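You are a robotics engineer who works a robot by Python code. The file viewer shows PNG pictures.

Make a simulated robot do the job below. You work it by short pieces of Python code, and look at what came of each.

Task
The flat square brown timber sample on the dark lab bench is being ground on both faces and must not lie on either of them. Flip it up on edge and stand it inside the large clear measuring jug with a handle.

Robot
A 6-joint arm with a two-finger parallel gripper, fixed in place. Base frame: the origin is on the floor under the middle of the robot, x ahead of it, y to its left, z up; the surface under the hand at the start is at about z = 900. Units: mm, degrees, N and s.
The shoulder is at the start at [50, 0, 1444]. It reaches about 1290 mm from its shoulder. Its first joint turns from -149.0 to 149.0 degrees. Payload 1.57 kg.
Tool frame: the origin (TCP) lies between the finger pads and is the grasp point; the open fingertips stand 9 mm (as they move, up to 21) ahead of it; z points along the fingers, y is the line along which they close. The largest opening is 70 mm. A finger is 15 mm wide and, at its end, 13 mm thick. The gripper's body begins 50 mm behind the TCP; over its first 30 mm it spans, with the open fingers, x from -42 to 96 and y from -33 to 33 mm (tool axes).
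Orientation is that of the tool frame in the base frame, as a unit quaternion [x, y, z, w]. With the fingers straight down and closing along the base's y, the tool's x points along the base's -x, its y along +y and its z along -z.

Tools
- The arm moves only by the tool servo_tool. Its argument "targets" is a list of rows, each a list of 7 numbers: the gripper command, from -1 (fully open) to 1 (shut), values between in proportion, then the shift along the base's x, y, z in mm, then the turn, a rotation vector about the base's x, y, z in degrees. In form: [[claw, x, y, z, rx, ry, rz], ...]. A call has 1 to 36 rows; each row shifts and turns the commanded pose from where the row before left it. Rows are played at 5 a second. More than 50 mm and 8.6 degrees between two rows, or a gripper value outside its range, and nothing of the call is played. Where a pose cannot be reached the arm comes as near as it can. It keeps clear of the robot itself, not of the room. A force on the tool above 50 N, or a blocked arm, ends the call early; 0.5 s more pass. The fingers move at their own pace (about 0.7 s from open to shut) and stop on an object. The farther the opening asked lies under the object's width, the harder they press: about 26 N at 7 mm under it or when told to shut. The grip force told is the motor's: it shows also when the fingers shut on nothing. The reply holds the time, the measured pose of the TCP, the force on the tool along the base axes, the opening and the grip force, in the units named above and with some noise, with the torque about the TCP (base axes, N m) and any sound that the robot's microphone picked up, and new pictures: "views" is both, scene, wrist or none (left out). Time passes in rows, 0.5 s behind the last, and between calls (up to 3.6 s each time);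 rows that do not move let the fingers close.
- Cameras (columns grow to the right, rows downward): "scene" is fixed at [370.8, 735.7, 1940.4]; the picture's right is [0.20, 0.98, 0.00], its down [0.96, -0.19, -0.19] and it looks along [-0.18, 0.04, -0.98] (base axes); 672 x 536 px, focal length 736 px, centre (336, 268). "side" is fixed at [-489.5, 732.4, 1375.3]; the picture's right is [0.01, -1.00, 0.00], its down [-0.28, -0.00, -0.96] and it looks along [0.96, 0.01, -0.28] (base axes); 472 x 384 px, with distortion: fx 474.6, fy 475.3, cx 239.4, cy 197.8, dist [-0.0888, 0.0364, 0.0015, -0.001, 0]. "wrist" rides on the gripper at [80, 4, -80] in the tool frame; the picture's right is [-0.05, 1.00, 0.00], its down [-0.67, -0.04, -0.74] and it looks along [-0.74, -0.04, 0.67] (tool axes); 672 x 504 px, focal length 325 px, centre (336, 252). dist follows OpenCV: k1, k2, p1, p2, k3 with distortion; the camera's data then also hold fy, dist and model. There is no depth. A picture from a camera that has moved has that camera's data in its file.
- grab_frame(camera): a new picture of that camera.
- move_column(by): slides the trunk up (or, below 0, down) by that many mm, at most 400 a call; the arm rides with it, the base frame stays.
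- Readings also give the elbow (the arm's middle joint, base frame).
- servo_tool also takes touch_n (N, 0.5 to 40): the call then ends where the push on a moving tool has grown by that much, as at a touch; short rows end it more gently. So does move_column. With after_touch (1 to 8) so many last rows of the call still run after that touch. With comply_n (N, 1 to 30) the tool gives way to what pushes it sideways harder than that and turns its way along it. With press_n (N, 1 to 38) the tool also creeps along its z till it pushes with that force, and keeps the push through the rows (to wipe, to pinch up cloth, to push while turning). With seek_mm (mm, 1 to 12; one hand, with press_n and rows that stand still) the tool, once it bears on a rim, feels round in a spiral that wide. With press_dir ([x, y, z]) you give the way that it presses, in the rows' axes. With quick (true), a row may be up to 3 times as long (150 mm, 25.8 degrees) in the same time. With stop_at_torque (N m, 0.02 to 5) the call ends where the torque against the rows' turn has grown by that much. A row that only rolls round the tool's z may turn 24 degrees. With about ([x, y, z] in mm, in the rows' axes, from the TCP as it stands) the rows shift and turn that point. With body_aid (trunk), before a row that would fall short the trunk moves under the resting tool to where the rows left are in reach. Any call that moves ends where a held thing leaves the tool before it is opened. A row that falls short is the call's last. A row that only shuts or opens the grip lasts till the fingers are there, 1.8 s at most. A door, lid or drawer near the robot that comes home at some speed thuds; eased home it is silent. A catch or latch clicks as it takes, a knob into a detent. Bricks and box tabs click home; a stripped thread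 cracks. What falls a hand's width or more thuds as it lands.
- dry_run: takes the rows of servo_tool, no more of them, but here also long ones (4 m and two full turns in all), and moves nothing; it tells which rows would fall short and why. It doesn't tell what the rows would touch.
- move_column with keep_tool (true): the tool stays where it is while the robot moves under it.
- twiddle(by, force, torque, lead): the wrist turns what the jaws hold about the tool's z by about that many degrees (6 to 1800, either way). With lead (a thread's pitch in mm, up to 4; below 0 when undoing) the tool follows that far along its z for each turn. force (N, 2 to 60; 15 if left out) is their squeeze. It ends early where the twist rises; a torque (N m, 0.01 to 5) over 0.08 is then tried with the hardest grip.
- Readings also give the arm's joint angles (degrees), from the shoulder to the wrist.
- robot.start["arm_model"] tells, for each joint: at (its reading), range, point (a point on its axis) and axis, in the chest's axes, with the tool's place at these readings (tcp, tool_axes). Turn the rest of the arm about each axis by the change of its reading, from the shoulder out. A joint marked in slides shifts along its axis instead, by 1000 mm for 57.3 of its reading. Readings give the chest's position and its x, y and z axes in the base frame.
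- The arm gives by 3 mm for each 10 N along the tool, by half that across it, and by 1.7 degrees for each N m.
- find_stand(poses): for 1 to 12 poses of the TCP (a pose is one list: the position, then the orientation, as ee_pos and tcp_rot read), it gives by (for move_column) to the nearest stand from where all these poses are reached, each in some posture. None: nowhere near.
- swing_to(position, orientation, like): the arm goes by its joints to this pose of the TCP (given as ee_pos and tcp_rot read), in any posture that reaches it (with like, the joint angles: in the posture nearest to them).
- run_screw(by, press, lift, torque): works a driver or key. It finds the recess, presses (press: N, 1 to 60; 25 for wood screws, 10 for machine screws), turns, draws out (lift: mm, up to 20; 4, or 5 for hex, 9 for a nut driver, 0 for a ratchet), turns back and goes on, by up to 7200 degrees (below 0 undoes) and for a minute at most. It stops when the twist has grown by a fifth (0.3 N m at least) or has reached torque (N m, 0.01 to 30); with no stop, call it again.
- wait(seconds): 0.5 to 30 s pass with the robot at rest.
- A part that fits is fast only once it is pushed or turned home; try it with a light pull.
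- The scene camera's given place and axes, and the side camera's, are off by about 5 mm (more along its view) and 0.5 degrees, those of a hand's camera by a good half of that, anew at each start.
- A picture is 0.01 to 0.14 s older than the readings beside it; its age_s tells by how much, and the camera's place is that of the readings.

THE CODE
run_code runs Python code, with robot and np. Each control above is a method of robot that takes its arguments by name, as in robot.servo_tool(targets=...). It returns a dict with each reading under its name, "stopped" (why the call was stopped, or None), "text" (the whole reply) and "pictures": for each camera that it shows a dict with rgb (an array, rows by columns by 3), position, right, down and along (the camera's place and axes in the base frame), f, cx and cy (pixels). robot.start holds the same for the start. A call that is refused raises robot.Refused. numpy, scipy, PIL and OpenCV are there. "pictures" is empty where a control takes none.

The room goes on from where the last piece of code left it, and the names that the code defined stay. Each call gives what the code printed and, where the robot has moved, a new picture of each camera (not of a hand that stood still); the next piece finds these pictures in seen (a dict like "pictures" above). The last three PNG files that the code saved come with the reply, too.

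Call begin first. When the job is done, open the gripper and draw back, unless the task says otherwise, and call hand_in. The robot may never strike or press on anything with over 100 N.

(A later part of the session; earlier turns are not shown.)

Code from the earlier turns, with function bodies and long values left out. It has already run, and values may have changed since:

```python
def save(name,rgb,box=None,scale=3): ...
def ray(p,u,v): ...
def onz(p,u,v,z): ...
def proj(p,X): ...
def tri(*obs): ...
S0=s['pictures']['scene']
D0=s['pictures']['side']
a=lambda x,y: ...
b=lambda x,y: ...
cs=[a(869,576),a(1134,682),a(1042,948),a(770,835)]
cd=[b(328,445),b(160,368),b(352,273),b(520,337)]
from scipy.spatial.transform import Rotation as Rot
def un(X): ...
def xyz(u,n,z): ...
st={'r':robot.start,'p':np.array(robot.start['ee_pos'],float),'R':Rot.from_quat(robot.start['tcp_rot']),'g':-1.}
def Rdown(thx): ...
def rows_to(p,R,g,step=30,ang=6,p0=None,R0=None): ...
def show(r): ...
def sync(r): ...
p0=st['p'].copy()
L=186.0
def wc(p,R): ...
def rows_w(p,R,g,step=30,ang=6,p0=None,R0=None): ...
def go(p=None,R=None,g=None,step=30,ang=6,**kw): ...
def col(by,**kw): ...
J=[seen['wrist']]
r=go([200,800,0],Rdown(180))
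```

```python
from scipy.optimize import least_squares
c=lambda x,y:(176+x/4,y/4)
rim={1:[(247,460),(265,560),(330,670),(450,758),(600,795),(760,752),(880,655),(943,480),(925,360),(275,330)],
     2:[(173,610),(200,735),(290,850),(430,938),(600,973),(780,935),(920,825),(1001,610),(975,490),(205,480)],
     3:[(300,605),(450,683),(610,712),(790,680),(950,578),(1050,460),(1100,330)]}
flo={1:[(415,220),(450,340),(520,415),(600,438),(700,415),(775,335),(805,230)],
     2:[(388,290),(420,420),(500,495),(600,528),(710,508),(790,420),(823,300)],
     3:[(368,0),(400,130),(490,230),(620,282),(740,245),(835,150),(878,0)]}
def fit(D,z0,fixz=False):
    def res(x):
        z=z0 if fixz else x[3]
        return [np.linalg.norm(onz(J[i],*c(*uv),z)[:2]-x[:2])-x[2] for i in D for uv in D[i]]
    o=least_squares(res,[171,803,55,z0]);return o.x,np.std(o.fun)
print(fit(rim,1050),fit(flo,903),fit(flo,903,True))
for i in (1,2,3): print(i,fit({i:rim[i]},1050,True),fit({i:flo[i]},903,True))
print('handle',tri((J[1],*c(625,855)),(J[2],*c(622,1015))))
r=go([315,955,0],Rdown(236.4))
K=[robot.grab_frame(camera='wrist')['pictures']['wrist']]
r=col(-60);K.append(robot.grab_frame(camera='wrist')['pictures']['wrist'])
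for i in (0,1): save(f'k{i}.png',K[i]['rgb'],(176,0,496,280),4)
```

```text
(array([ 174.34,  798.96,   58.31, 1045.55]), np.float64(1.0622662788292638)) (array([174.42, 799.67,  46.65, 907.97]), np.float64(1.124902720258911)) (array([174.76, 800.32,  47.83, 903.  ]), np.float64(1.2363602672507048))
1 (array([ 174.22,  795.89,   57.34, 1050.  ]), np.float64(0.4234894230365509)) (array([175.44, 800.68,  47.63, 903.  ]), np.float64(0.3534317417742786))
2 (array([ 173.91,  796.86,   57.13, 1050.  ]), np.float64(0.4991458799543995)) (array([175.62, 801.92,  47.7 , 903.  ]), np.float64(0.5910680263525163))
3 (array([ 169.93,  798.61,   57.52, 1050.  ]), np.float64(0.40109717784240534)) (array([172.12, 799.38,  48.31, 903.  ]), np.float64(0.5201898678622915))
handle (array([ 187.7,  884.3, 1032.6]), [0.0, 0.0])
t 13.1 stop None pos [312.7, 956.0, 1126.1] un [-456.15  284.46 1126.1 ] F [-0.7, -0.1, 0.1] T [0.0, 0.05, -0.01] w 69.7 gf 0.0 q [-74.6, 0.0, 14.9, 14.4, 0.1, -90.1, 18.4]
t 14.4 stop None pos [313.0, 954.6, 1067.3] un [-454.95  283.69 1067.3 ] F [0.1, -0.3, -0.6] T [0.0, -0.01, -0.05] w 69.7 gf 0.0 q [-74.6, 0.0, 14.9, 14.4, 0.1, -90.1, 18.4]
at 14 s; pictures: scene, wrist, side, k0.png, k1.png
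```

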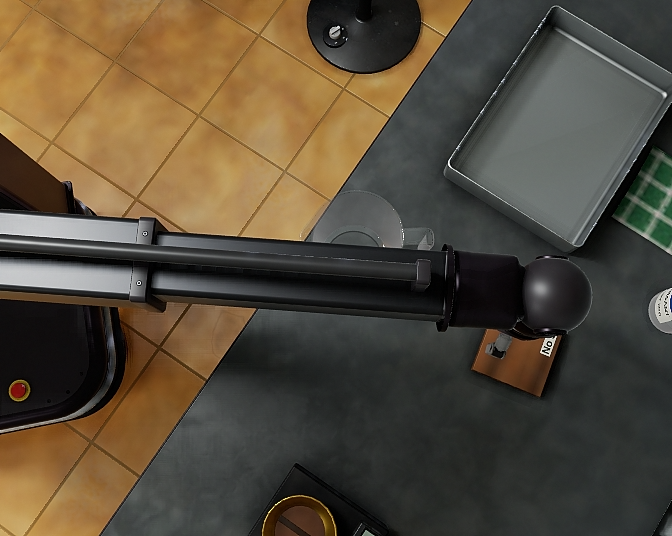

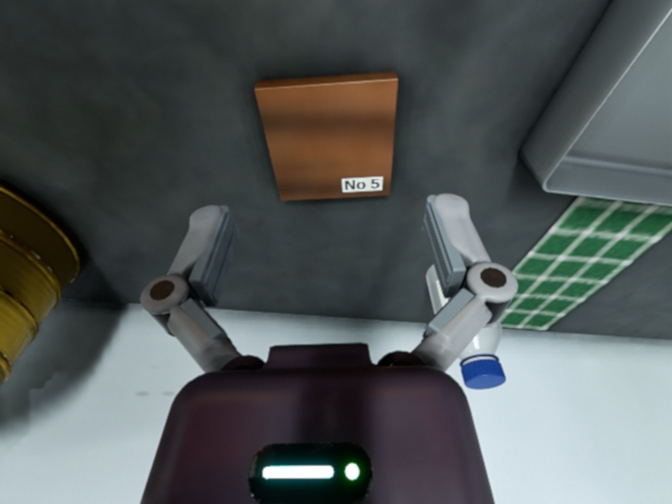

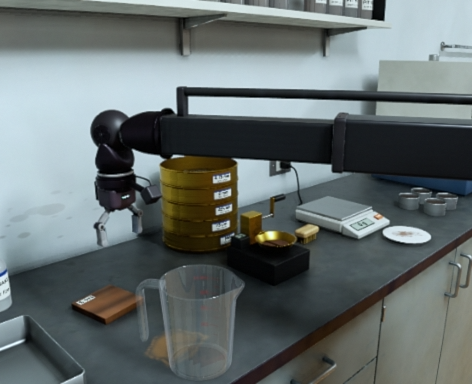

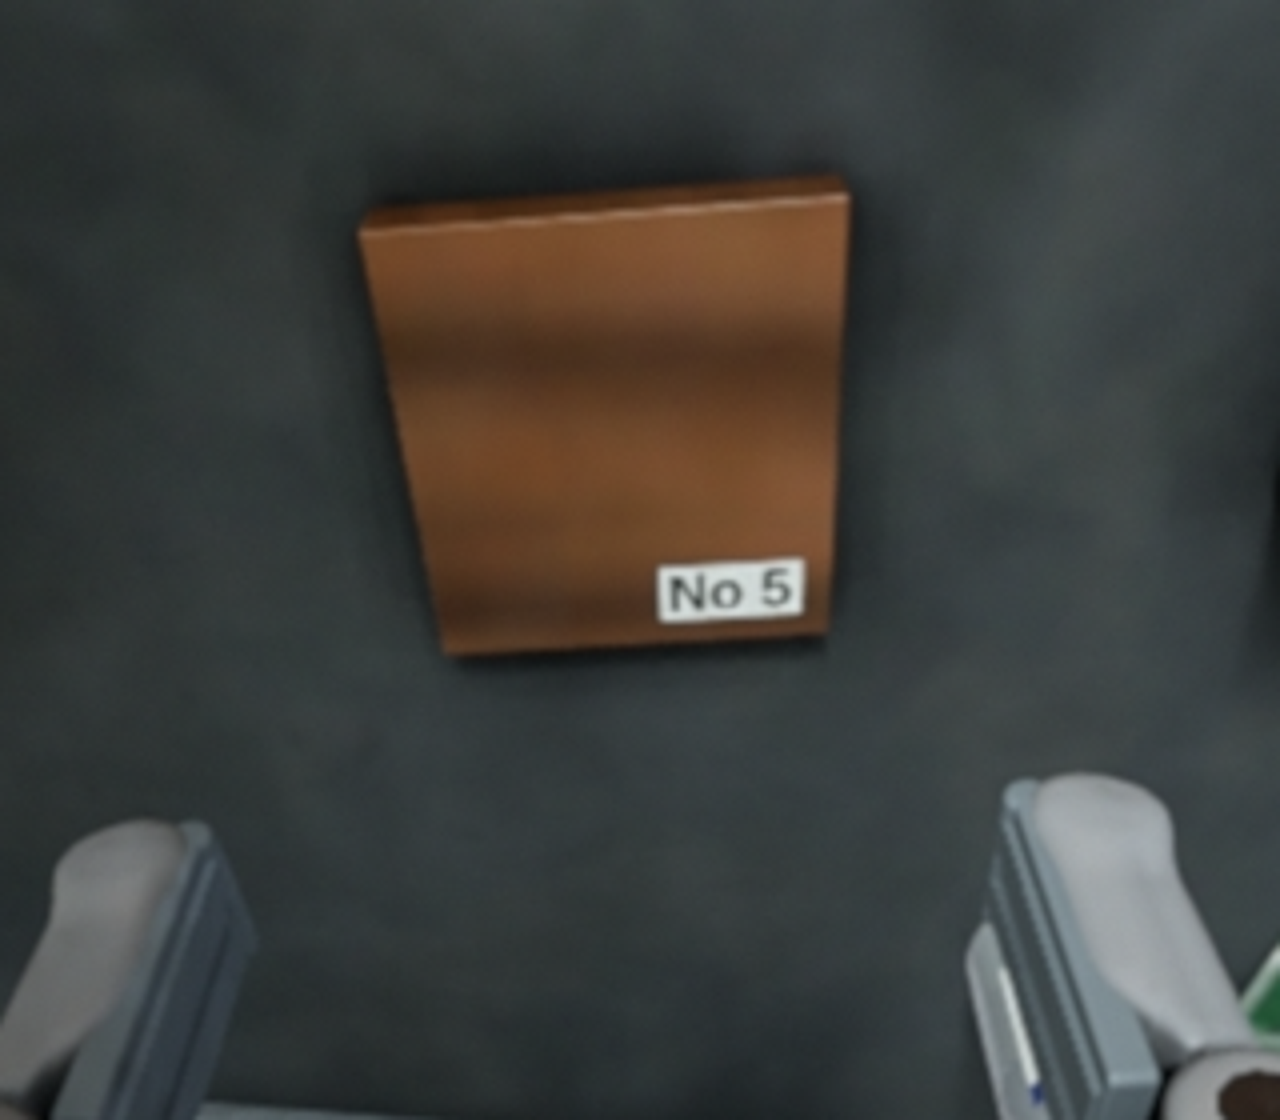

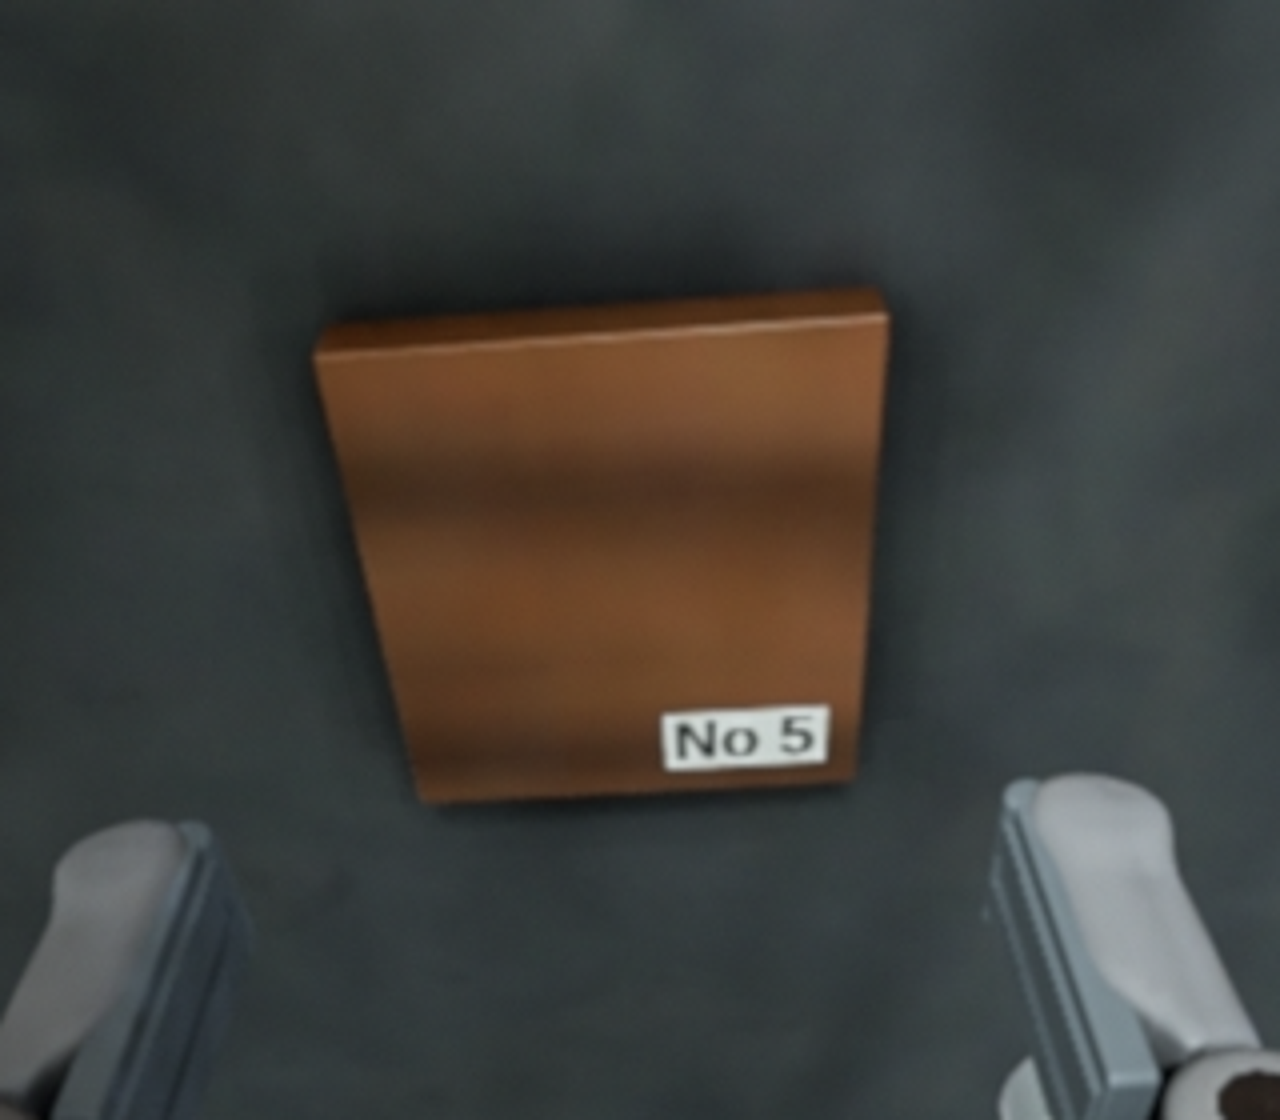

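```python
k0=[(850,194),(827,634),(444,656),(360,232)];k1=[(889,316),(856,780),(421,803),(314,355)]
P=[]
for q0,q1,q2,q3 in zip(k0,k1,cs,cd):
    t=tri((K[0],*c(*q0)),(K[1],*c(*q1)));t2=tri((K[0],*c(*q0)),(K[1],*c(*q1)),(S0,*q2),(D0,*q3));print(t,t2,onz(K[1],*c(*q1),915),onz(K[0],*c(*q0),915));P.append(onz(K[1],*c(*q1),915))
P=np.array(P);print([np.linalg.norm(P[i]-P[i-1]) for i in range(4)],P.mean(0))
print('bottom',onz(K[1],*c(877,288),900),onz(K[1],*c(328,327),900))
print(tri((J[3],*(529,121)),(K[1],*c(877,288))))
D=seen['side']
# arm underside heights
def on_arm(D,uv,q1,off=0):
    t=np.radians(-q1);nn=np.array([np.sin(t),-np.cos(t),0]);o,d=ray(D,*uv);X=o+d*((np.array([50,0,0])@nn+off-o@nn)/(d@nn));return X,np.linalg.norm(X[:2]-[50,0])
for uv in [(165,157),(200,157),(325,165),(337,173),(400,175),(470,179),(200,119),(400,124)]:
    print(uv,on_arm(D,uv,-74.6,-35))
Sx=seen['scene']
for uv in [(250,238),(250,318),(145,217),(145,302),(447,246),(447,332),(50,212),(50,297)]: 
    X=onz(Sx,*uv,1253+20);t=np.radians(74.6);print(uv,(X-[50,0,0])@np.array([np.sin(t),-np.cos(t),0]),np.linalg.norm(X[:2]-[50,0]))
```

```text
(array([279.6, 982.4, 916.7]), [0.0, 0.0]) (array([278.3, 985. , 915.1]), [2.5, 2.4, 2.4, 3.4]) [279.76 983.09 915.  ] [279.74 982.94 915.  ]
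(array([ 335.5, 1070.5,  907.4]), [0.6, 0.6]) (array([ 332.4, 1067.4,  915.1]), [2.5, 2.1, 2.1, 3.5]) [ 332.69 1064.93  915.  ] [ 334.24 1065.73  915.  ]
(array([ 421.7, 1016.3,  905.1]), [0.5, 0.5]) (array([ 413.8, 1012.5,  917.2]), [2.4, 1.9, 1.3, 3.3]) [ 414.95 1011.52  915.  ] [ 416.85 1011.87  915.  ]
(array([364.6, 930.6, 908.2]), [0.3, 0.3]) (array([358.9, 930.1, 919. ]), [2.5, 1.4, 2.0, 2.8]) [361.6  929.78 915.  ] [362.46 929.41 915.  ]
[np.float64(97.66670932054315), np.float64(97.4654817190361), np.float64(98.08262431939066), np.float64(97.61365455128022)] [347.25 997.33 915.  ]
bottom [280.28 983.72 900.  ] [362.35 930.51 900.  ]
(array([280. , 985.7, 898. ]), [1.2, 1.2])
(165, 157) (array([ 250.3 ,  858.99, 1225.09]), np.float64(882.0295893251944))
(200, 157) (array([ 234.5 ,  801.63, 1228.31]), np.float64(822.592616316151))
(325, 165) (array([ 183.27,  615.63, 1227.52]), np.float64(629.886286824287))
(337, 173) (array([ 178.53,  598.42, 1216.83]), np.float64(612.0667790169141))
(400, 175) (array([ 155.18,  513.66, 1220.03]), np.float64(524.3221363333541))
(470, 179) (array([ 130.48,  423.98, 1221.08]), np.float64(431.5464662423586))
(200, 119) (array([ 234.14,  800.32, 1287.23]), np.float64(821.2356339237259))
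(400, 124) (array([ 156.8 ,  519.52, 1291.37]), np.float64(530.383456198444))
(250, 238) -34.398106772259425 704.582009986923
(250, 318) 40.023644398865386 711.7909155573925
(145, 217) -47.47535928057252 605.8468482852523
(145, 302) 32.201872142092476 614.3691904553101
(447, 246) -39.79899737949098 887.6322613060297
(447, 332) 40.03901264024244 891.0854516099683
(50, 212) -45.956632988854565 516.7719207933981
(50, 297) 33.78913501871231 527.2920373630641
at 14 s; pictures: none, as the robot has not moved
```

```python
def gv(w): return 1-2*w/70.
r=go([287.7,1036,0],Rdown(327.1),g=gv(50))
r=col(-100)
```

```text
t 18.0 stop None pos [284.1, 1037.7, 1067.2] un [-534.2  321.9 1067.2] F [0.8, -1.0, -0.5] T [0.0, -0.02, 0.03] w 49.5 gf 0.1 q [-77.2, 0.0, 16.9, 16.5, 0.0, -90.1, -69.8]
t 19.6 stop None pos [286.2, 1037.2, 968.1] un [-532.36  323.03  968.1 ] F [-0.3, 0.3, 0.6] T [-0.01, 0.01, 0.02] w 49.5 gf 0.1 q [-77.2, 0.0, 16.9, 16.5, 0.0, -90.1, -69.8]
at 20 s; pictures: scene, wrist, side
```

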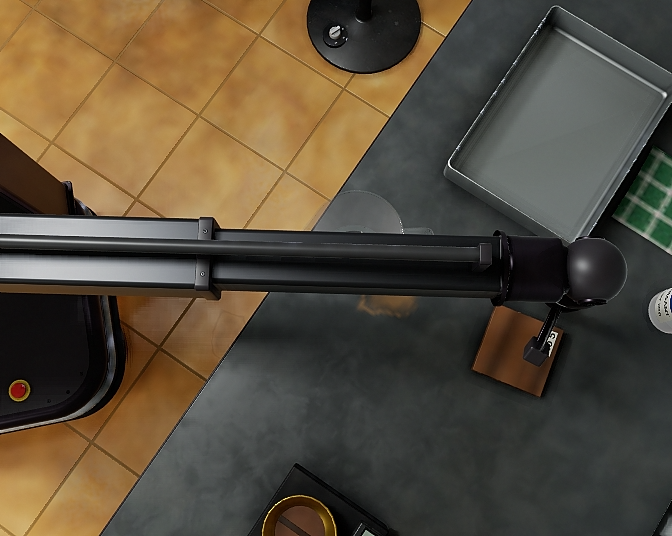

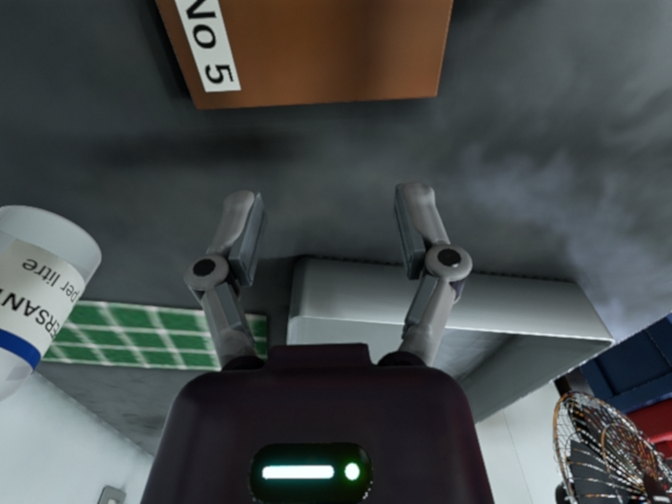

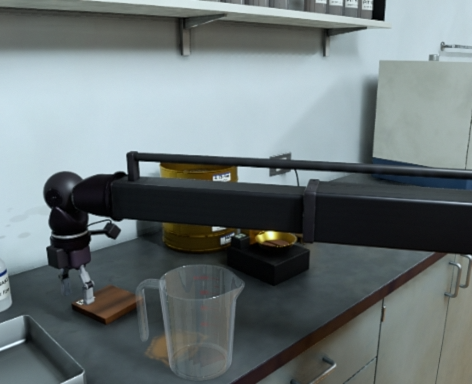

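```python
W=seen['wrist']
def tool(X,r=None):
    r=st['r'] if r is None else r
    return Rot.from_quat(r['tcp_rot']).inv().apply(np.array(X)-r['ee_pos'])
for uv in [(194,109),(437,97)]: print(onz(W,*uv,915),tool(onz(W,*uv,915)))
r=col(-35)
r=col(-24,touch_n=3)
print(r['text'])
```

```text
[ 334.92 1072.36  915.  ] [ 21.66 -56.22  52.91]
[280.61 990.01 915.  ] [20.95 42.42 53.29]
t 20.7 stop None pos [284.5, 1036.5, 932.2] un [-533.06  321.34  932.2 ] F [-0.2, -0.1, 0.2] T [-0.01, -0.01, -0.01] w 49.5 gf 0.1 q [-77.2, 0.0, 16.9, 16.5, 0.0, -90.1, -69.8]
t 22.5 stop the force on the tool changed by as much as was asked; the commanded pose is now the measured one pos [284.7, 1037.3, 915.7] un [-533.49  322.04  915.7 ] F [0.2, 0.1, 4.2] T [0.05, -0.02, -0.01] w 49.9 gf 0.7 q [-77.2, 0.0, 16.9, 16.5, 0.0, -90.0, -69.7]
t: 22.5
ee_pos: [284.7, 1037.3, 915.7]
tcp_rot: [0.959, -0.284, 0.001, 0.001]
contact_force: [0.2, 0.1, 4.2]
torque: [0.05, -0.02, -0.01]
grip_width: 49.9
grasp_force: 0.7
joint angles: [-77.2, 0.0, 16.9, 16.5, 0.0, -90.0, -69.7]
elbow: [260.7, 940.5, 1104.2]
trunk travel left (down, up): [-598.0, 372.0]
chest position: [-0.2, -0.6, 1102.0]
chest axes: [[1.0, 0.0, 0.0003], [0.0, 1.0, 0.0003], [-0.0003, -0.0003, 1.0]]
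stopped: the force on the tool changed by as much as was asked; the commanded pose is now the measured one
at 22 s; pictures: scene, wrist, side
```

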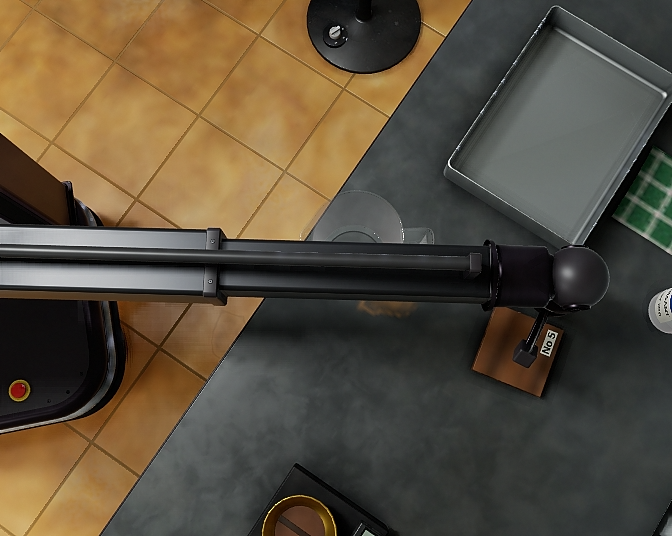

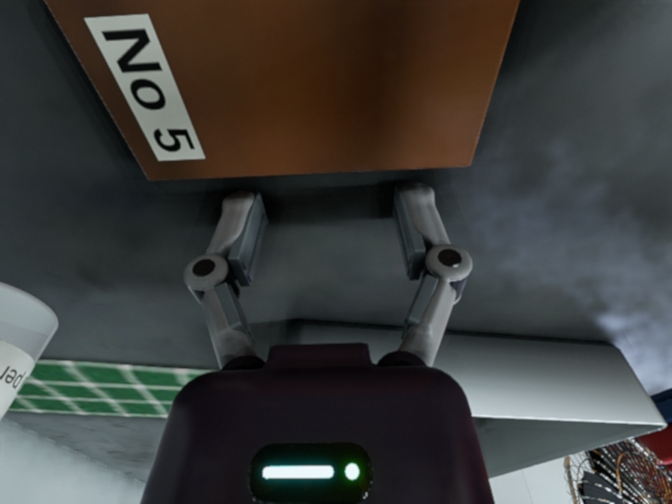

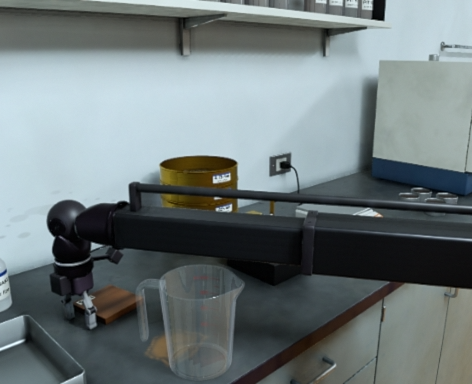

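```python
W=seen['wrist'];sync(st['r']);st['R']=Rdown(327.1)
E=[onz(W,*uv,915) for uv in [(148,180),(471,165)]]
print([tool(e) for e in E],np.linalg.norm(E[0]-E[1]))
cy=np.mean([tool(e)[1] for e in E])
r=col(4.5)
Rm=st['R'].as_matrix()
r=go(st['p']+Rm[:,1]*cy)
def arc(dist,dth,step=5,lever=56.5):
    """push along tool x; the sample's centre (lever ahead) follows an arc"""
    n=int(np.ceil(dist/step));R=st['R'];p=st['p'].copy();C=p+lever*R.as_matrix()[:,0];rows=[]
    for i in range(n):
        Rh=Rot.from_euler('z',dth/n/2,degrees=True)*R
        C=C+Rh.as_matrix()[:,0]*dist/n
        R=Rot.from_euler('z',dth/n,degrees=True)*R
        q=C-lever*R.as_matrix()[:,0]
        rows.append([st['g'],*map(float,(q-p)[:2]),0.,0.,0.,dth/n]);p=q
    for i in range(0,n,36):
        r=robot.servo_tool(targets=rows[i:i+36],touch_n=8);st['r']=r
        if r['stopped'] or 'out of reach' in r['text']: sync(r);show(r);return r
    st['p']=p;st['R']=R;show(r);return r
r=arc(30,0)
r=arc(55,-8)
```

```text
[array([ 24.65, -55.26,   0.69]), array([24.56, 40.33,  0.82])] 95.58927830249209
t 23.1 stop None pos [284.5, 1036.5, 921.5] un [-533.06  321.34  921.5 ] F [-0.1, 0.0, -0.1] T [0.01, 0.0, -0.03] w 49.7 gf 0.1 q [-77.3, 0.0, 16.9, 16.5, 0.0, -90.1, -69.7]
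t 23.6 stop None pos [288.9, 1043.6, 921.0] un [-534.99  329.46  921.  ] F [-0.1, 0.9, -0.2] T [-0.02, -0.01, 0.03] w 49.7 gf 0.1 q [-77.1, 0.0, 17.1, 16.7, 0.0, -90.1, -69.9]
t 25.2 stop None pos [314.1, 1027.0, 920.8] un [-505.44  335.59  920.8 ] F [0.1, 0.2, 0.5] T [0.01, 0.02, 0.01] w 49.7 gf 0.1 q [-75.6, 0.0, 16.8, 16.4, 0.0, -90.1, -71.4]
t 27.7 stop None pos [362.8, 1000.5, 921.0] un [-452.29  351.36  921.  ] F [0.1, -0.3, -0.2] T [0.03, -0.02, -0.01] w 49.7 gf 0.3 q [-72.6, 0.0, 16.5, 16.1, 0.1, -90.1, -66.4]
at 28 s; pictures: scene, wrist, side
```

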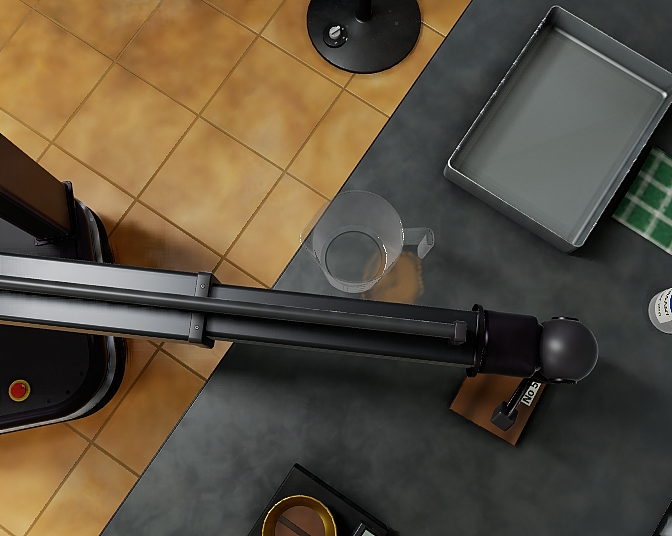

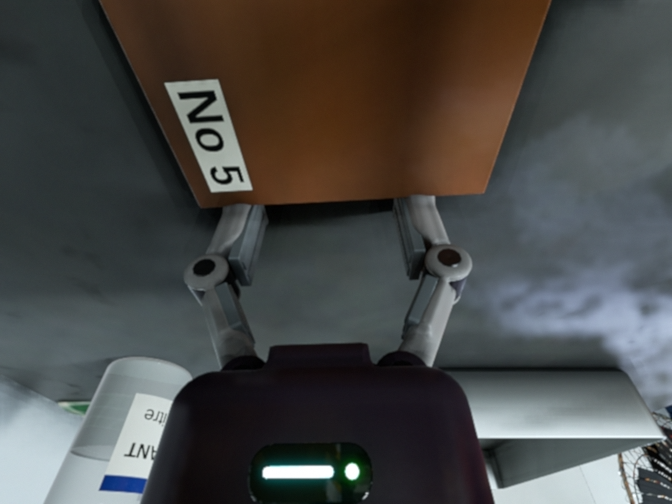

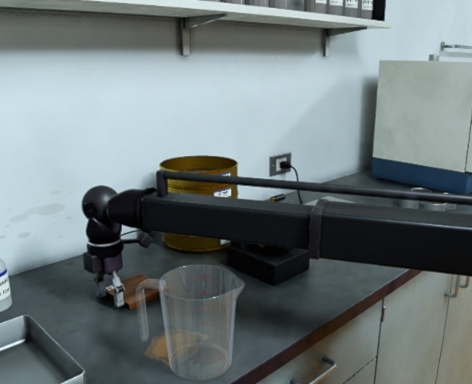

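```python
r=arc(50,-4.1)
r=arc(66,0)
W=robot.grab_frame(camera='wrist')['pictures']['wrist']
r=go(st['p']-st['R'].as_matrix()[:,0]*12)
r=col(60)
```

```text
t 30.1 stop None pos [402.2, 969.9, 922.6] un [-402.8   357.65  922.6 ] F [0.2, 0.0, 0.8] T [0.0, 0.02, -0.02] w 50.4 gf 0.0 q [-70.0, 0.0, 16.0, 15.6, 0.1, -90.0, -65.0]
t 33.4 stop None pos [448.9, 924.3, 921.1] un [-337.53  358.52  921.1 ] F [-0.1, 0.3, 1.1] T [0.04, 0.0, 0.02] w 49.8 gf 0.0 q [-66.6, 0.0, 15.3, 14.9, 0.1, -90.0, -68.4]
t 34.1 stop None pos [439.7, 932.8, 920.4] un [-350.05  358.01  920.4 ] F [0.2, -0.4, -0.4] T [0.02, 0.0, 0.0] w 49.8 gf 0.0 q [-67.3, 0.0, 15.4, 15.0, 0.1, -90.1, -67.7]
t 35.3 stop None pos [440.1, 932.5, 981.0] un [-349.55  358.08  981.  ] F [0.1, 1.2, -0.9] T [-0.03, -0.01, -0.02] w 49.8 gf 0.1 q [-67.3, 0.0, 15.4, 15.0, 0.1, -90.0, -67.8]
at 35 s; pictures: scene, wrist, side
```

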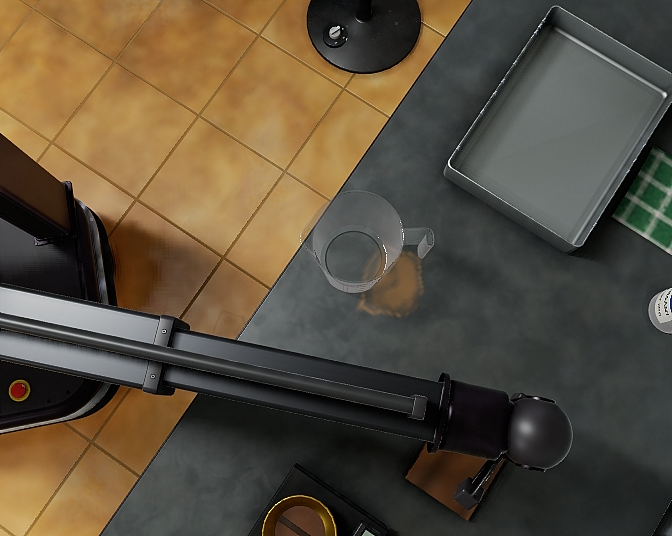

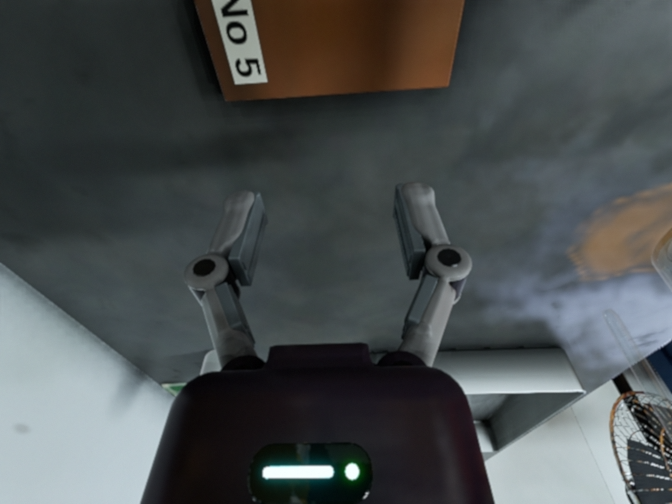

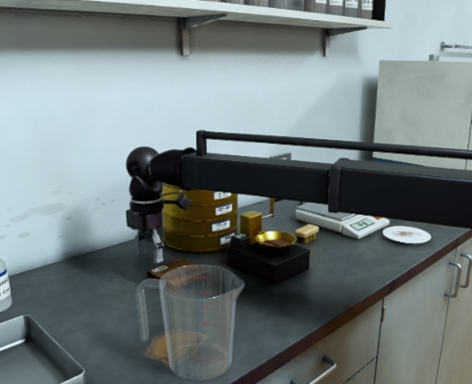

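```python
W=seen['wrist']
E=[un(onz(W,*uv,914)) for uv in [(225,101),(449,86)]];print(E,np.linalg.norm(E[0]-E[1]))
r=go(None,Rdown(225))
r=go(xyz(E[0][0]+48.8,E[0][1]+22,0))
```

```text
[array([-330.05,  404.99,  914.  ]), array([-328.87,  306.47,  914.  ])] 98.5368847065487
t 38.6 stop None pos [438.6, 932.9, 980.3] un [-350.89  357.3   980.3 ] F [0.0, 0.2, 0.2] T [-0.02, -0.02, 0.0] w 49.8 gf 0.0 q [-67.4, 0.0, 15.4, 15.0, -0.1, -90.1, 22.5]
t 40.0 stop None pos [536.8, 932.5, 982.0] un [-281.27  426.56  982.  ] F [0.3, -0.4, 0.1] T [0.0, 0.01, 0.01] w 49.8 gf 0.1 q [-62.5, 0.0, 16.6, 16.2, -0.1, -90.1, 17.4]
at 40 s; pictures: scene, wrist, side
```

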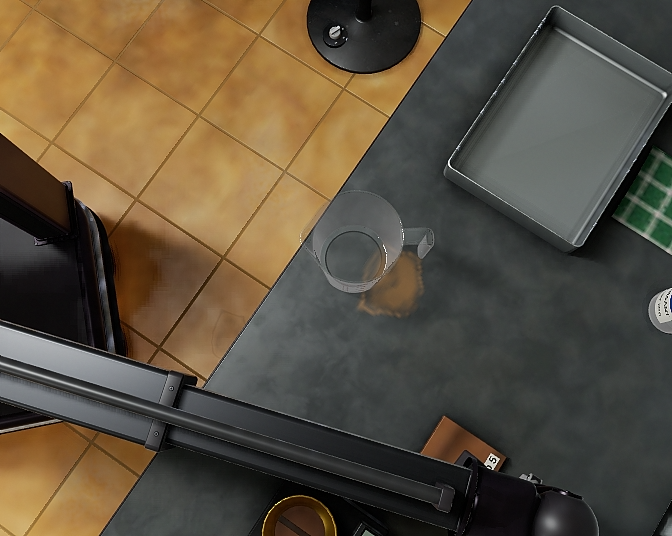

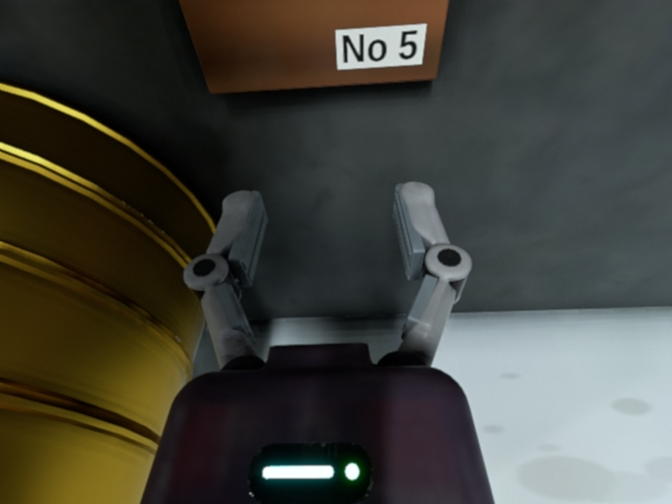

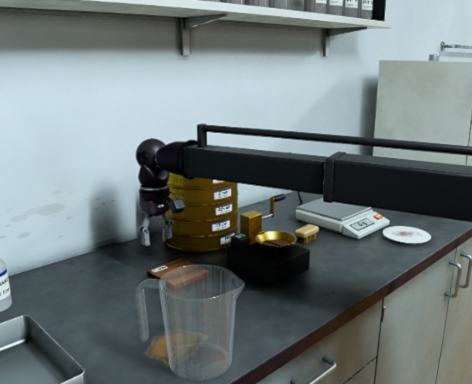

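```python
W=seen['wrist']
E=[tool(onz(W,*uv,914)) for uv in [(210,93),(437,79)]];print(E,np.linalg.norm(E[0]-E[1]))
SV=np.array([un(onz(W,*uv,900))[:2] for uv in [(0,83),(60,104),(120,137),(180,182),(215,225)]]);print(SV)
o=least_squares(lambda x:np.linalg.norm(SV-x,axis=1)-102,[-94,498]);print(o.x,np.linalg.norm(o.x-un(st['p'])[:2])-102)
r=go(st['p']+st['R'].as_matrix()[:,1]*np.mean([e[1] for e in E]))
r=col(-(r['ee_pos'][2]-921),touch_n=3)
if not r['stopped']:
    r=arc(30,0); r=arc(100,0)
```

```text
[array([ 24.15, -52.61,  68.12]), array([24.61, 45.68, 67.93])] 98.29248755098548
[[-125.79  398.51]
 [-147.28  409.41]
 [-167.29  427.89]
 [-187.4   457.87]
 [-196.75  493.68]]
[-93.62 496.39] 98.05427963427016
t 40.8 stop None pos [538.5, 930.6, 981.3] un [-278.73  426.42  981.3 ] F [0.3, 0.9, -0.2] T [-0.01, -0.02, -0.01] w 49.8 gf 0.1 q [-62.3, 0.0, 16.6, 16.2, -0.1, -90.0, 17.3]
t 45.0 stop None pos [538.3, 930.9, 920.6] un [-279.08  426.49  920.6 ] F [-0.5, 0.5, -0.4] T [0.01, 0.01, 0.0] w 49.8 gf 0.0 q [-62.3, 0.0, 16.5, 16.2, -0.1, -90.0, 17.3]
t 46.6 stop None pos [518.4, 909.6, 920.4] un [-278.05  397.36  920.4 ] F [0.1, -0.3, -0.4] T [-0.01, 0.01, 0.01] w 49.8 gf 0.1 q [-62.8, 0.0, 15.7, 15.4, -0.1, -90.0, 17.7]
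t 51.0 stop None pos [447.5, 839.7, 920.1] un [-278.61  297.79  920.1 ] F [0.9, 0.1, 0.0] T [0.0, 0.0, 0.01] w 49.8 gf 0.0 q [-64.6, 0.0, 13.1, 12.7, -0.1, -90.0, 19.6]
at 51 s; pictures: scene, wrist, side
```

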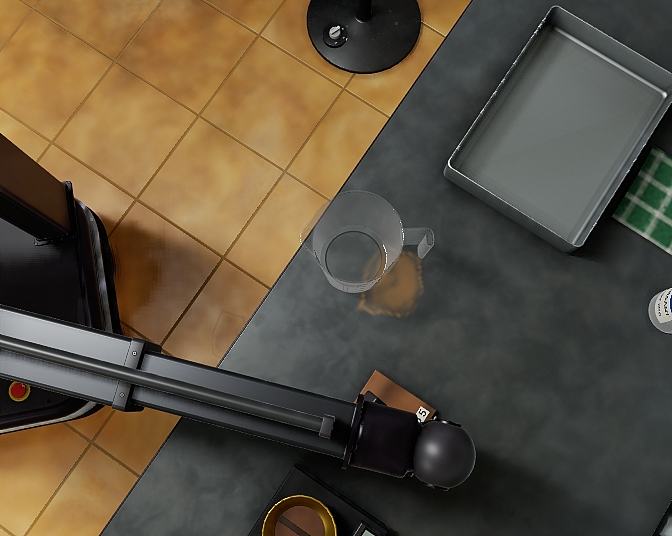

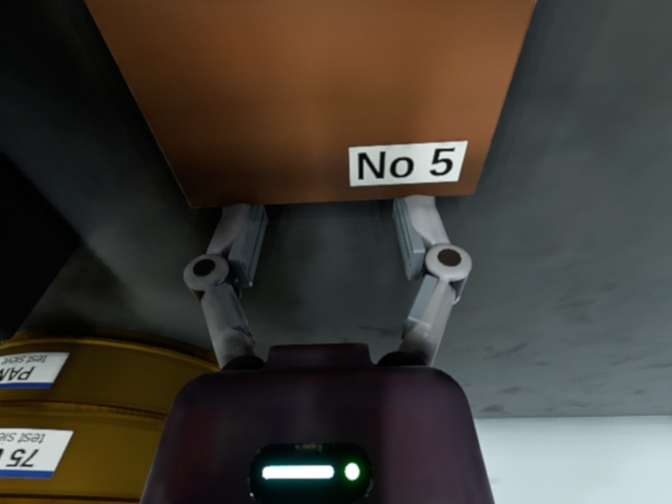

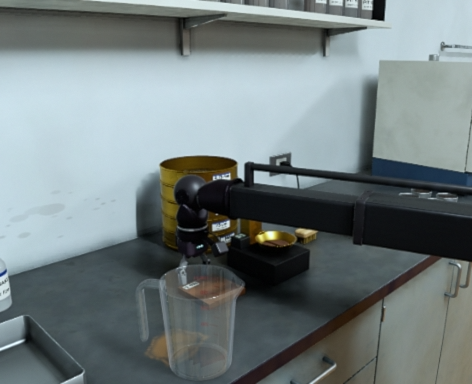

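```python
def Rlev(thz,side=1):
    t=np.radians(thz);z=np.array([np.cos(t),np.sin(t),0]);x=side*np.array([np.sin(t),-np.cos(t),0]);return Rot.from_matrix(np.c_[x,np.cross(z,x),z])
def pose(p,R): return [*map(float,p),*map(float,R.as_quat())]
Rg=Rlev(35);zg=Rg.as_matrix()[:,2];print(Rg.as_matrix())
pg=xyz(-302,-30,907)
for back in (0,45,60):
    w=wc(pg-zg*back,Rg);print(back,np.linalg.norm(w[:2]-[50.2,0]),robot.find_stand(poses=[pose(pg-zg*back,Rg)])['text'])
r=arc(90,0); r=arc(95,-10)
```

```text
[[ 0.57  0.    0.82]
 [-0.82  0.    0.57]
 [ 0.   -1.    0.  ]]
0 518.1296389011203 by: -200.0
45 493.97277320604326 by: -200.0
60 486.579243278239 by: -200.0
t 55.0 stop None pos [386.4, 776.2, 921.2] un [-276.79  209.69  921.2 ] F [0.8, 0.7, -0.2] T [0.03, -0.01, 0.01] w 49.8 gf 0.1 q [-66.7, 0.0, 10.7, 10.3, -0.1, -90.0, 21.6]
t 59.3 stop None pos [318.9, 708.1, 920.8] un [-276.23  113.81  920.8 ] F [-0.1, 0.2, 0.1] T [0.0, 0.01, 0.02] w 49.8 gf 0.1 q [-69.2, 0.0, 8.1, 7.8, -0.1, -89.8, 34.6]
at 59 s; pictures: scene, wrist, side
```

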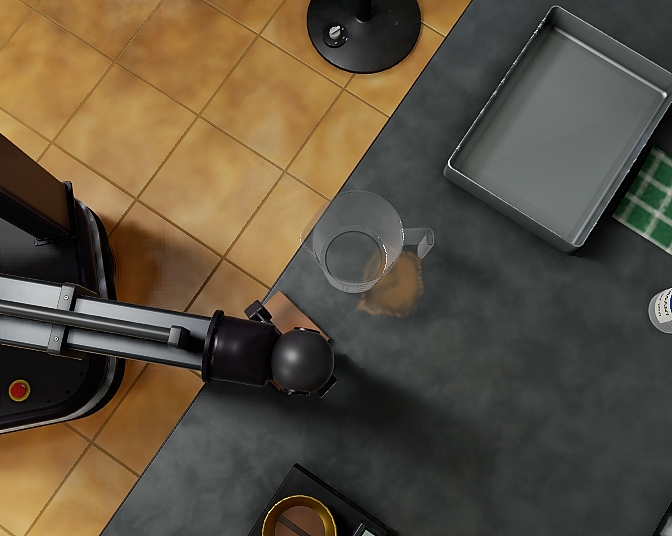

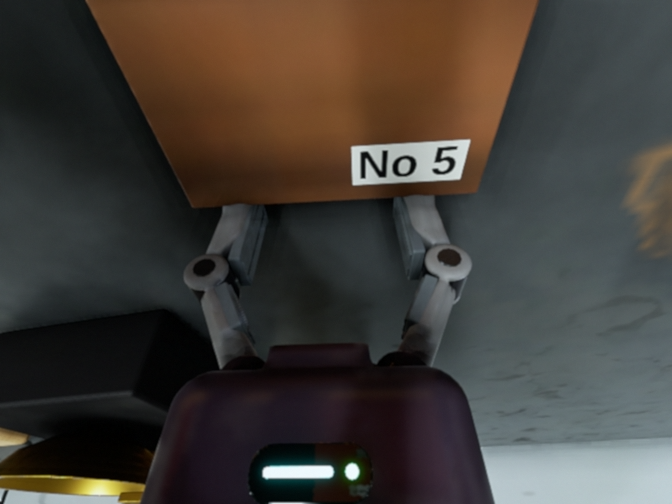

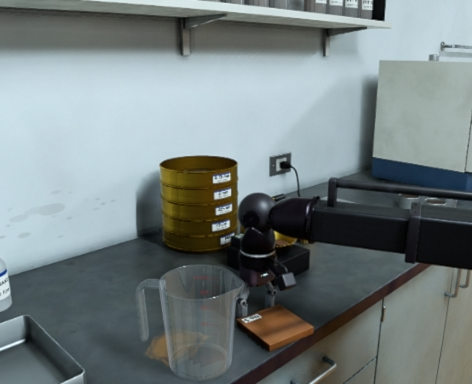

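```python
print([un(onz(J[1],*c(*uv),900)) for uv in [(865,0),(1280,375)]],[un(onz(J[2],*c(*uv),900)) for uv in [(828,0),(1280,400)]],[un(onz(J[3],*uv,900)) for uv in [(140,140),(85,270)]])
r=arc(34,0,step=3)
p_push=st['p'].copy()
r=go(st['p']-st['R'].as_matrix()[:,0]*8)
r=col(80)
r=go(st['p']+st['R'].as_matrix()[:,0]*100)
```

```text
[array([-463.59,    5.63,  900.  ]), array([-608.69,    4.92,  900.  ])] [array([-447.75,    6.94,  900.  ]), array([-583.05,    5.92,  900.  ])] [array([-227.13,    3.45,  900.  ]), array([ 51.22,  11.43, 900.  ])]
t 62.4 stop None pos [291.2, 689.4, 920.9] un [-282.55   80.99  920.9 ] F [0.0, 0.0, 0.3] T [-0.02, 0.04, -0.01] w 49.8 gf 0.1 q [-70.8, 0.0, 7.3, 7.0, -0.1, -89.8, 36.0]
t 63.0 stop None pos [297.3, 693.7, 921.2] un [-281.29   88.35  921.2 ] F [0.1, -1.1, 0.0] T [0.03, 0.0, 0.0] w 49.8 gf 0.0 q [-70.4, 0.0, 7.5, 7.2, -0.1, -89.9, 35.7]
t 64.2 stop None pos [296.5, 695.5, 1001.3] un [-283.13   89.05 1001.3 ] F [-0.1, 0.1, 0.6] T [0.01, -0.01, -0.01] w 49.8 gf 0.0 q [-70.4, 0.0, 7.5, 7.2, 0.0, -89.8, 35.7]
t 65.5 stop None pos [212.4, 637.3, 1000.3] un [-301.3  -11.6 1000.3] F [0.1, 0.0, -0.1] T [-0.01, 0.0, 0.02] w 49.8 gf 0.1 q [-75.6, 0.0, 5.2, 4.9, -0.2, -89.8, 40.9]
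at 65 s; pictures: scene, wrist, side
```

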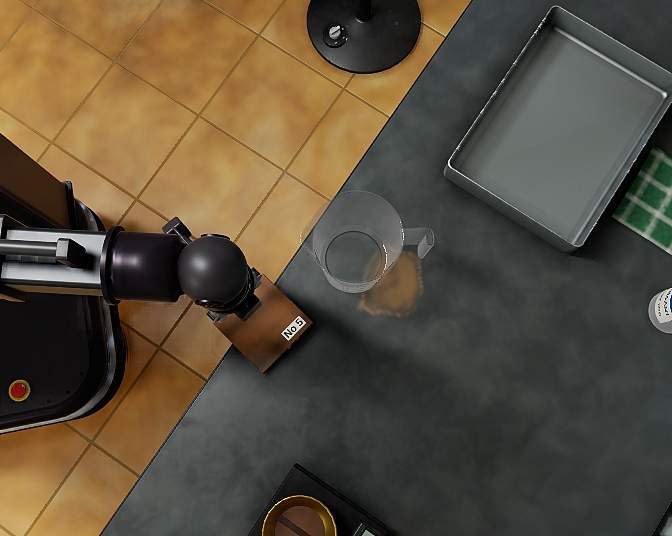

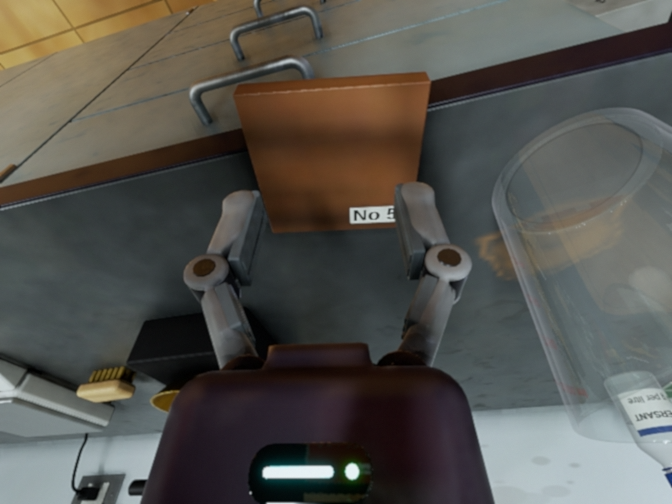

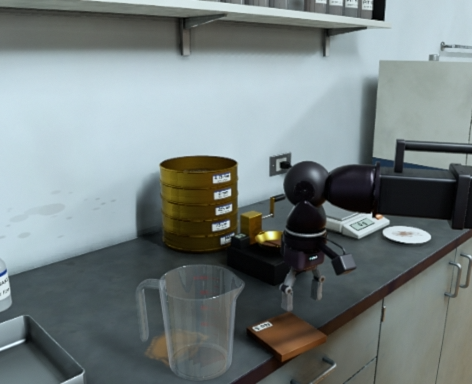

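```python
W=seen['wrist'];D=seen['side']
save('a.png',W['rgb'],(160,30,480,260),4);save('b.png',D['rgb'],(230,280,370,384),8)
E=np.array([un(onz(W,*uv,914)) for uv in [(234,95),(430.5,81),(272,233)]]);print(E,np.linalg.norm(E[0]-E[1]),np.linalg.norm(E[0]-E[2]))
print('bottom',[un(onz(W,*uv,900)) for uv in [(239,85),(426,72)]])
print('edge',[un(onz(W,*uv,900)) for uv in [(100,186),(240,153),(435,106),(600,68)]])
for z in (870,860): print('lower edge',[un(onz(W,*uv,z)) for uv in [(100,164),(240,130),(435,81)]])
t=tri((W,195,90),(D,334,366));print(t,un(t[0]))
```

```text
[[-254.45  -35.18  914.  ]
 [-350.04  -19.41  914.  ]
 [-236.56   60.67  914.  ]] 96.88171300349578 97.50757335840851
bottom [array([-253.88,  -34.63,  900.  ]), array([-350.4,  -18.4,  900. ])]
edge [array([-132.51,    4.07,  900.  ]), array([-236.43,    2.73,  900.  ]), array([-354.77,    0.61,  900.  ]), array([-436.87,    0.07,  900.  ])]
lower edge [array([-116.61,    2.79,  870.  ]), array([-230.39,    2.01,  870.  ]), array([-360.69,    0.15,  870.  ])]
lower edge [array([-106.94,    7.24,  860.  ]), array([-226.13,    6.43,  860.  ]), array([-362.63,    4.48,  860.  ])]
(array([300.3, 554.7, 800.9]), [0.9, 0.9]) [-180.74   -7.68  800.9 ]
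at 65 s; pictures: a.png, b.png
```

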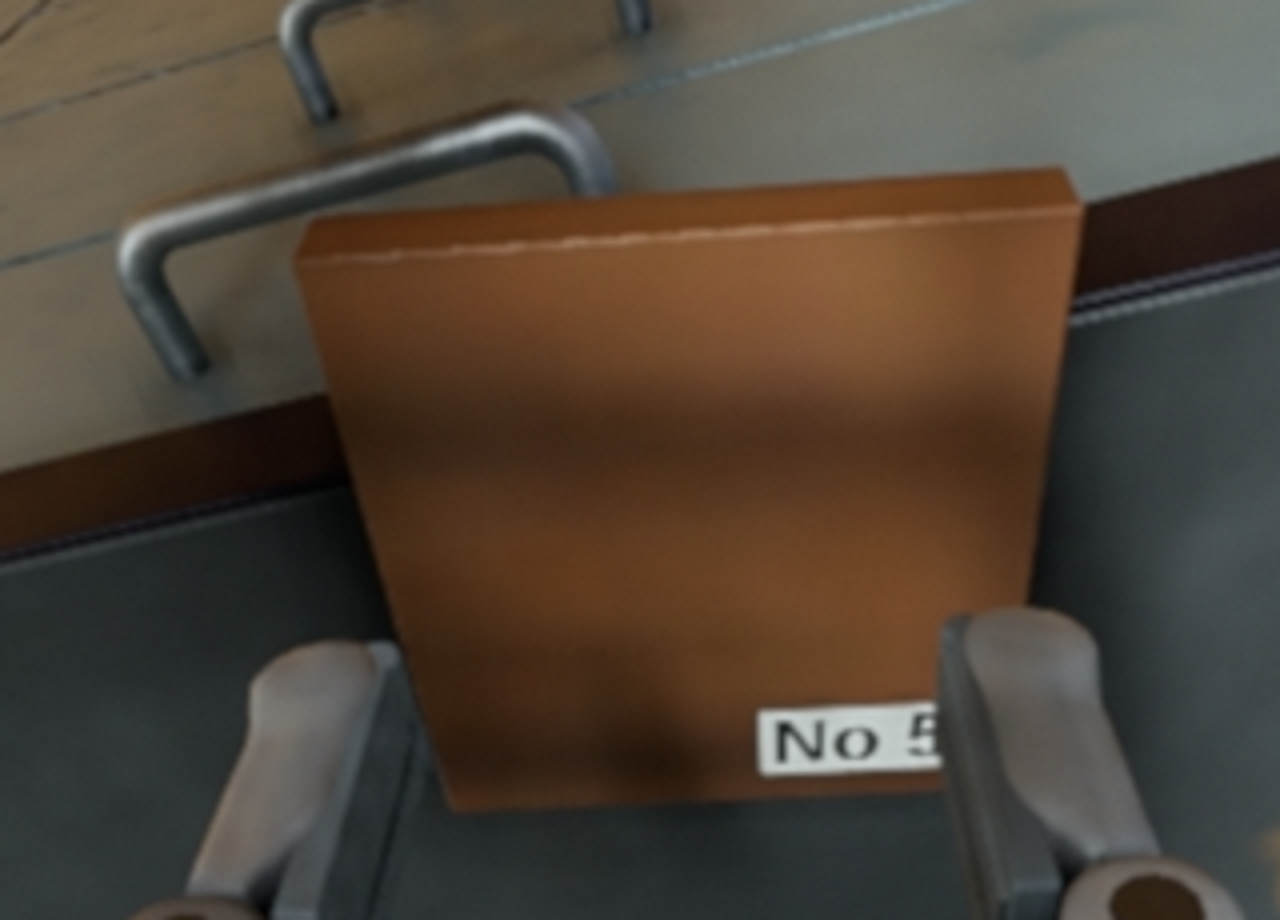

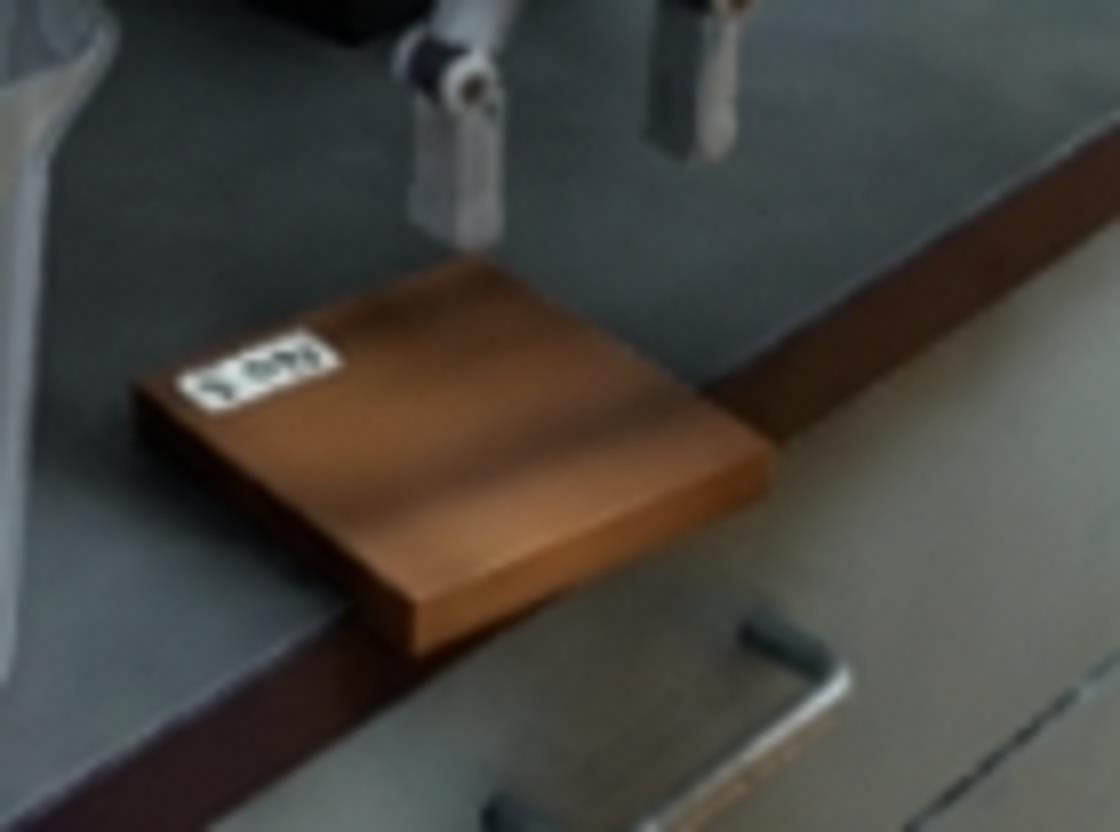

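```python
Em=(E[0]+E[1])/2;Emid=xyz(Em[0],Em[1],907)
d1=xyz(*E[2])-xyz(*E[0]);d2=xyz(*E[1])-xyz(*E[0]);th=(np.degrees(np.arctan2(d1[1],d1[0]))+np.degrees(np.arctan2(d2[1],d2[0]))-90)/2;print(th,Emid)
Rg=Rlev(th);zg=Rg.as_matrix()[:,2]
pre=Emid-zg*50
w=wc(pre,Rg);print(np.linalg.norm(w[:2]-[50.2,0]))
rows,pe=rows_w(pre,Rg,gv(36),step=20,ang=5);print(len(rows),pe)
t=robot.dry_run(targets=rows)['text'];print(t)
if 'every row' in t:
    r=go(pre,Rg,g=gv(36),step=20,ang=5);print(r['text'])
```

```text
34.94569171762126 [200.62 626.88 907.  ]
493.5820922914737
24 [ 159.63  598.24 1187.3 ]
every row is in reach
t 71.1 stop None pos [159.8, 600.9, 1188.0] un [-312.67  -74.55 1188.  ] F [-0.4, 0.2, 0.4] T [0.01, -0.01, -0.02] w 35.6 gf 0.0 q [-94.9, 0.0, 0.6, 0.3, -89.9, -60.1, -0.1]
t: 71.1
ee_pos: [159.8, 600.9, 1188.0]
tcp_rot: [0.627, -0.327, 0.327, -0.626]
contact_force: [-0.4, 0.2, 0.4]
torque: [0.01, -0.01, -0.02]
grip_width: 35.6
grasp_force: 0.0
joint angles: [-94.9, 0.0, 0.6, 0.3, -89.9, -60.1, -0.1]
elbow: [16.1, 394.1, 1184.8]
joints allow a turn about the tool's z of: [170.0, -170.0]
trunk travel left (down, up): [-682.0, 288.0]
chest position: [-0.2, -0.1, 1186.5]
chest axes: [[1.0, 0.0, 0.0002], [0.0, 1.0, -0.0001], [-0.0002, 0.0001, 1.0]]
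at 71 s; pictures: scene, wrist, side
```

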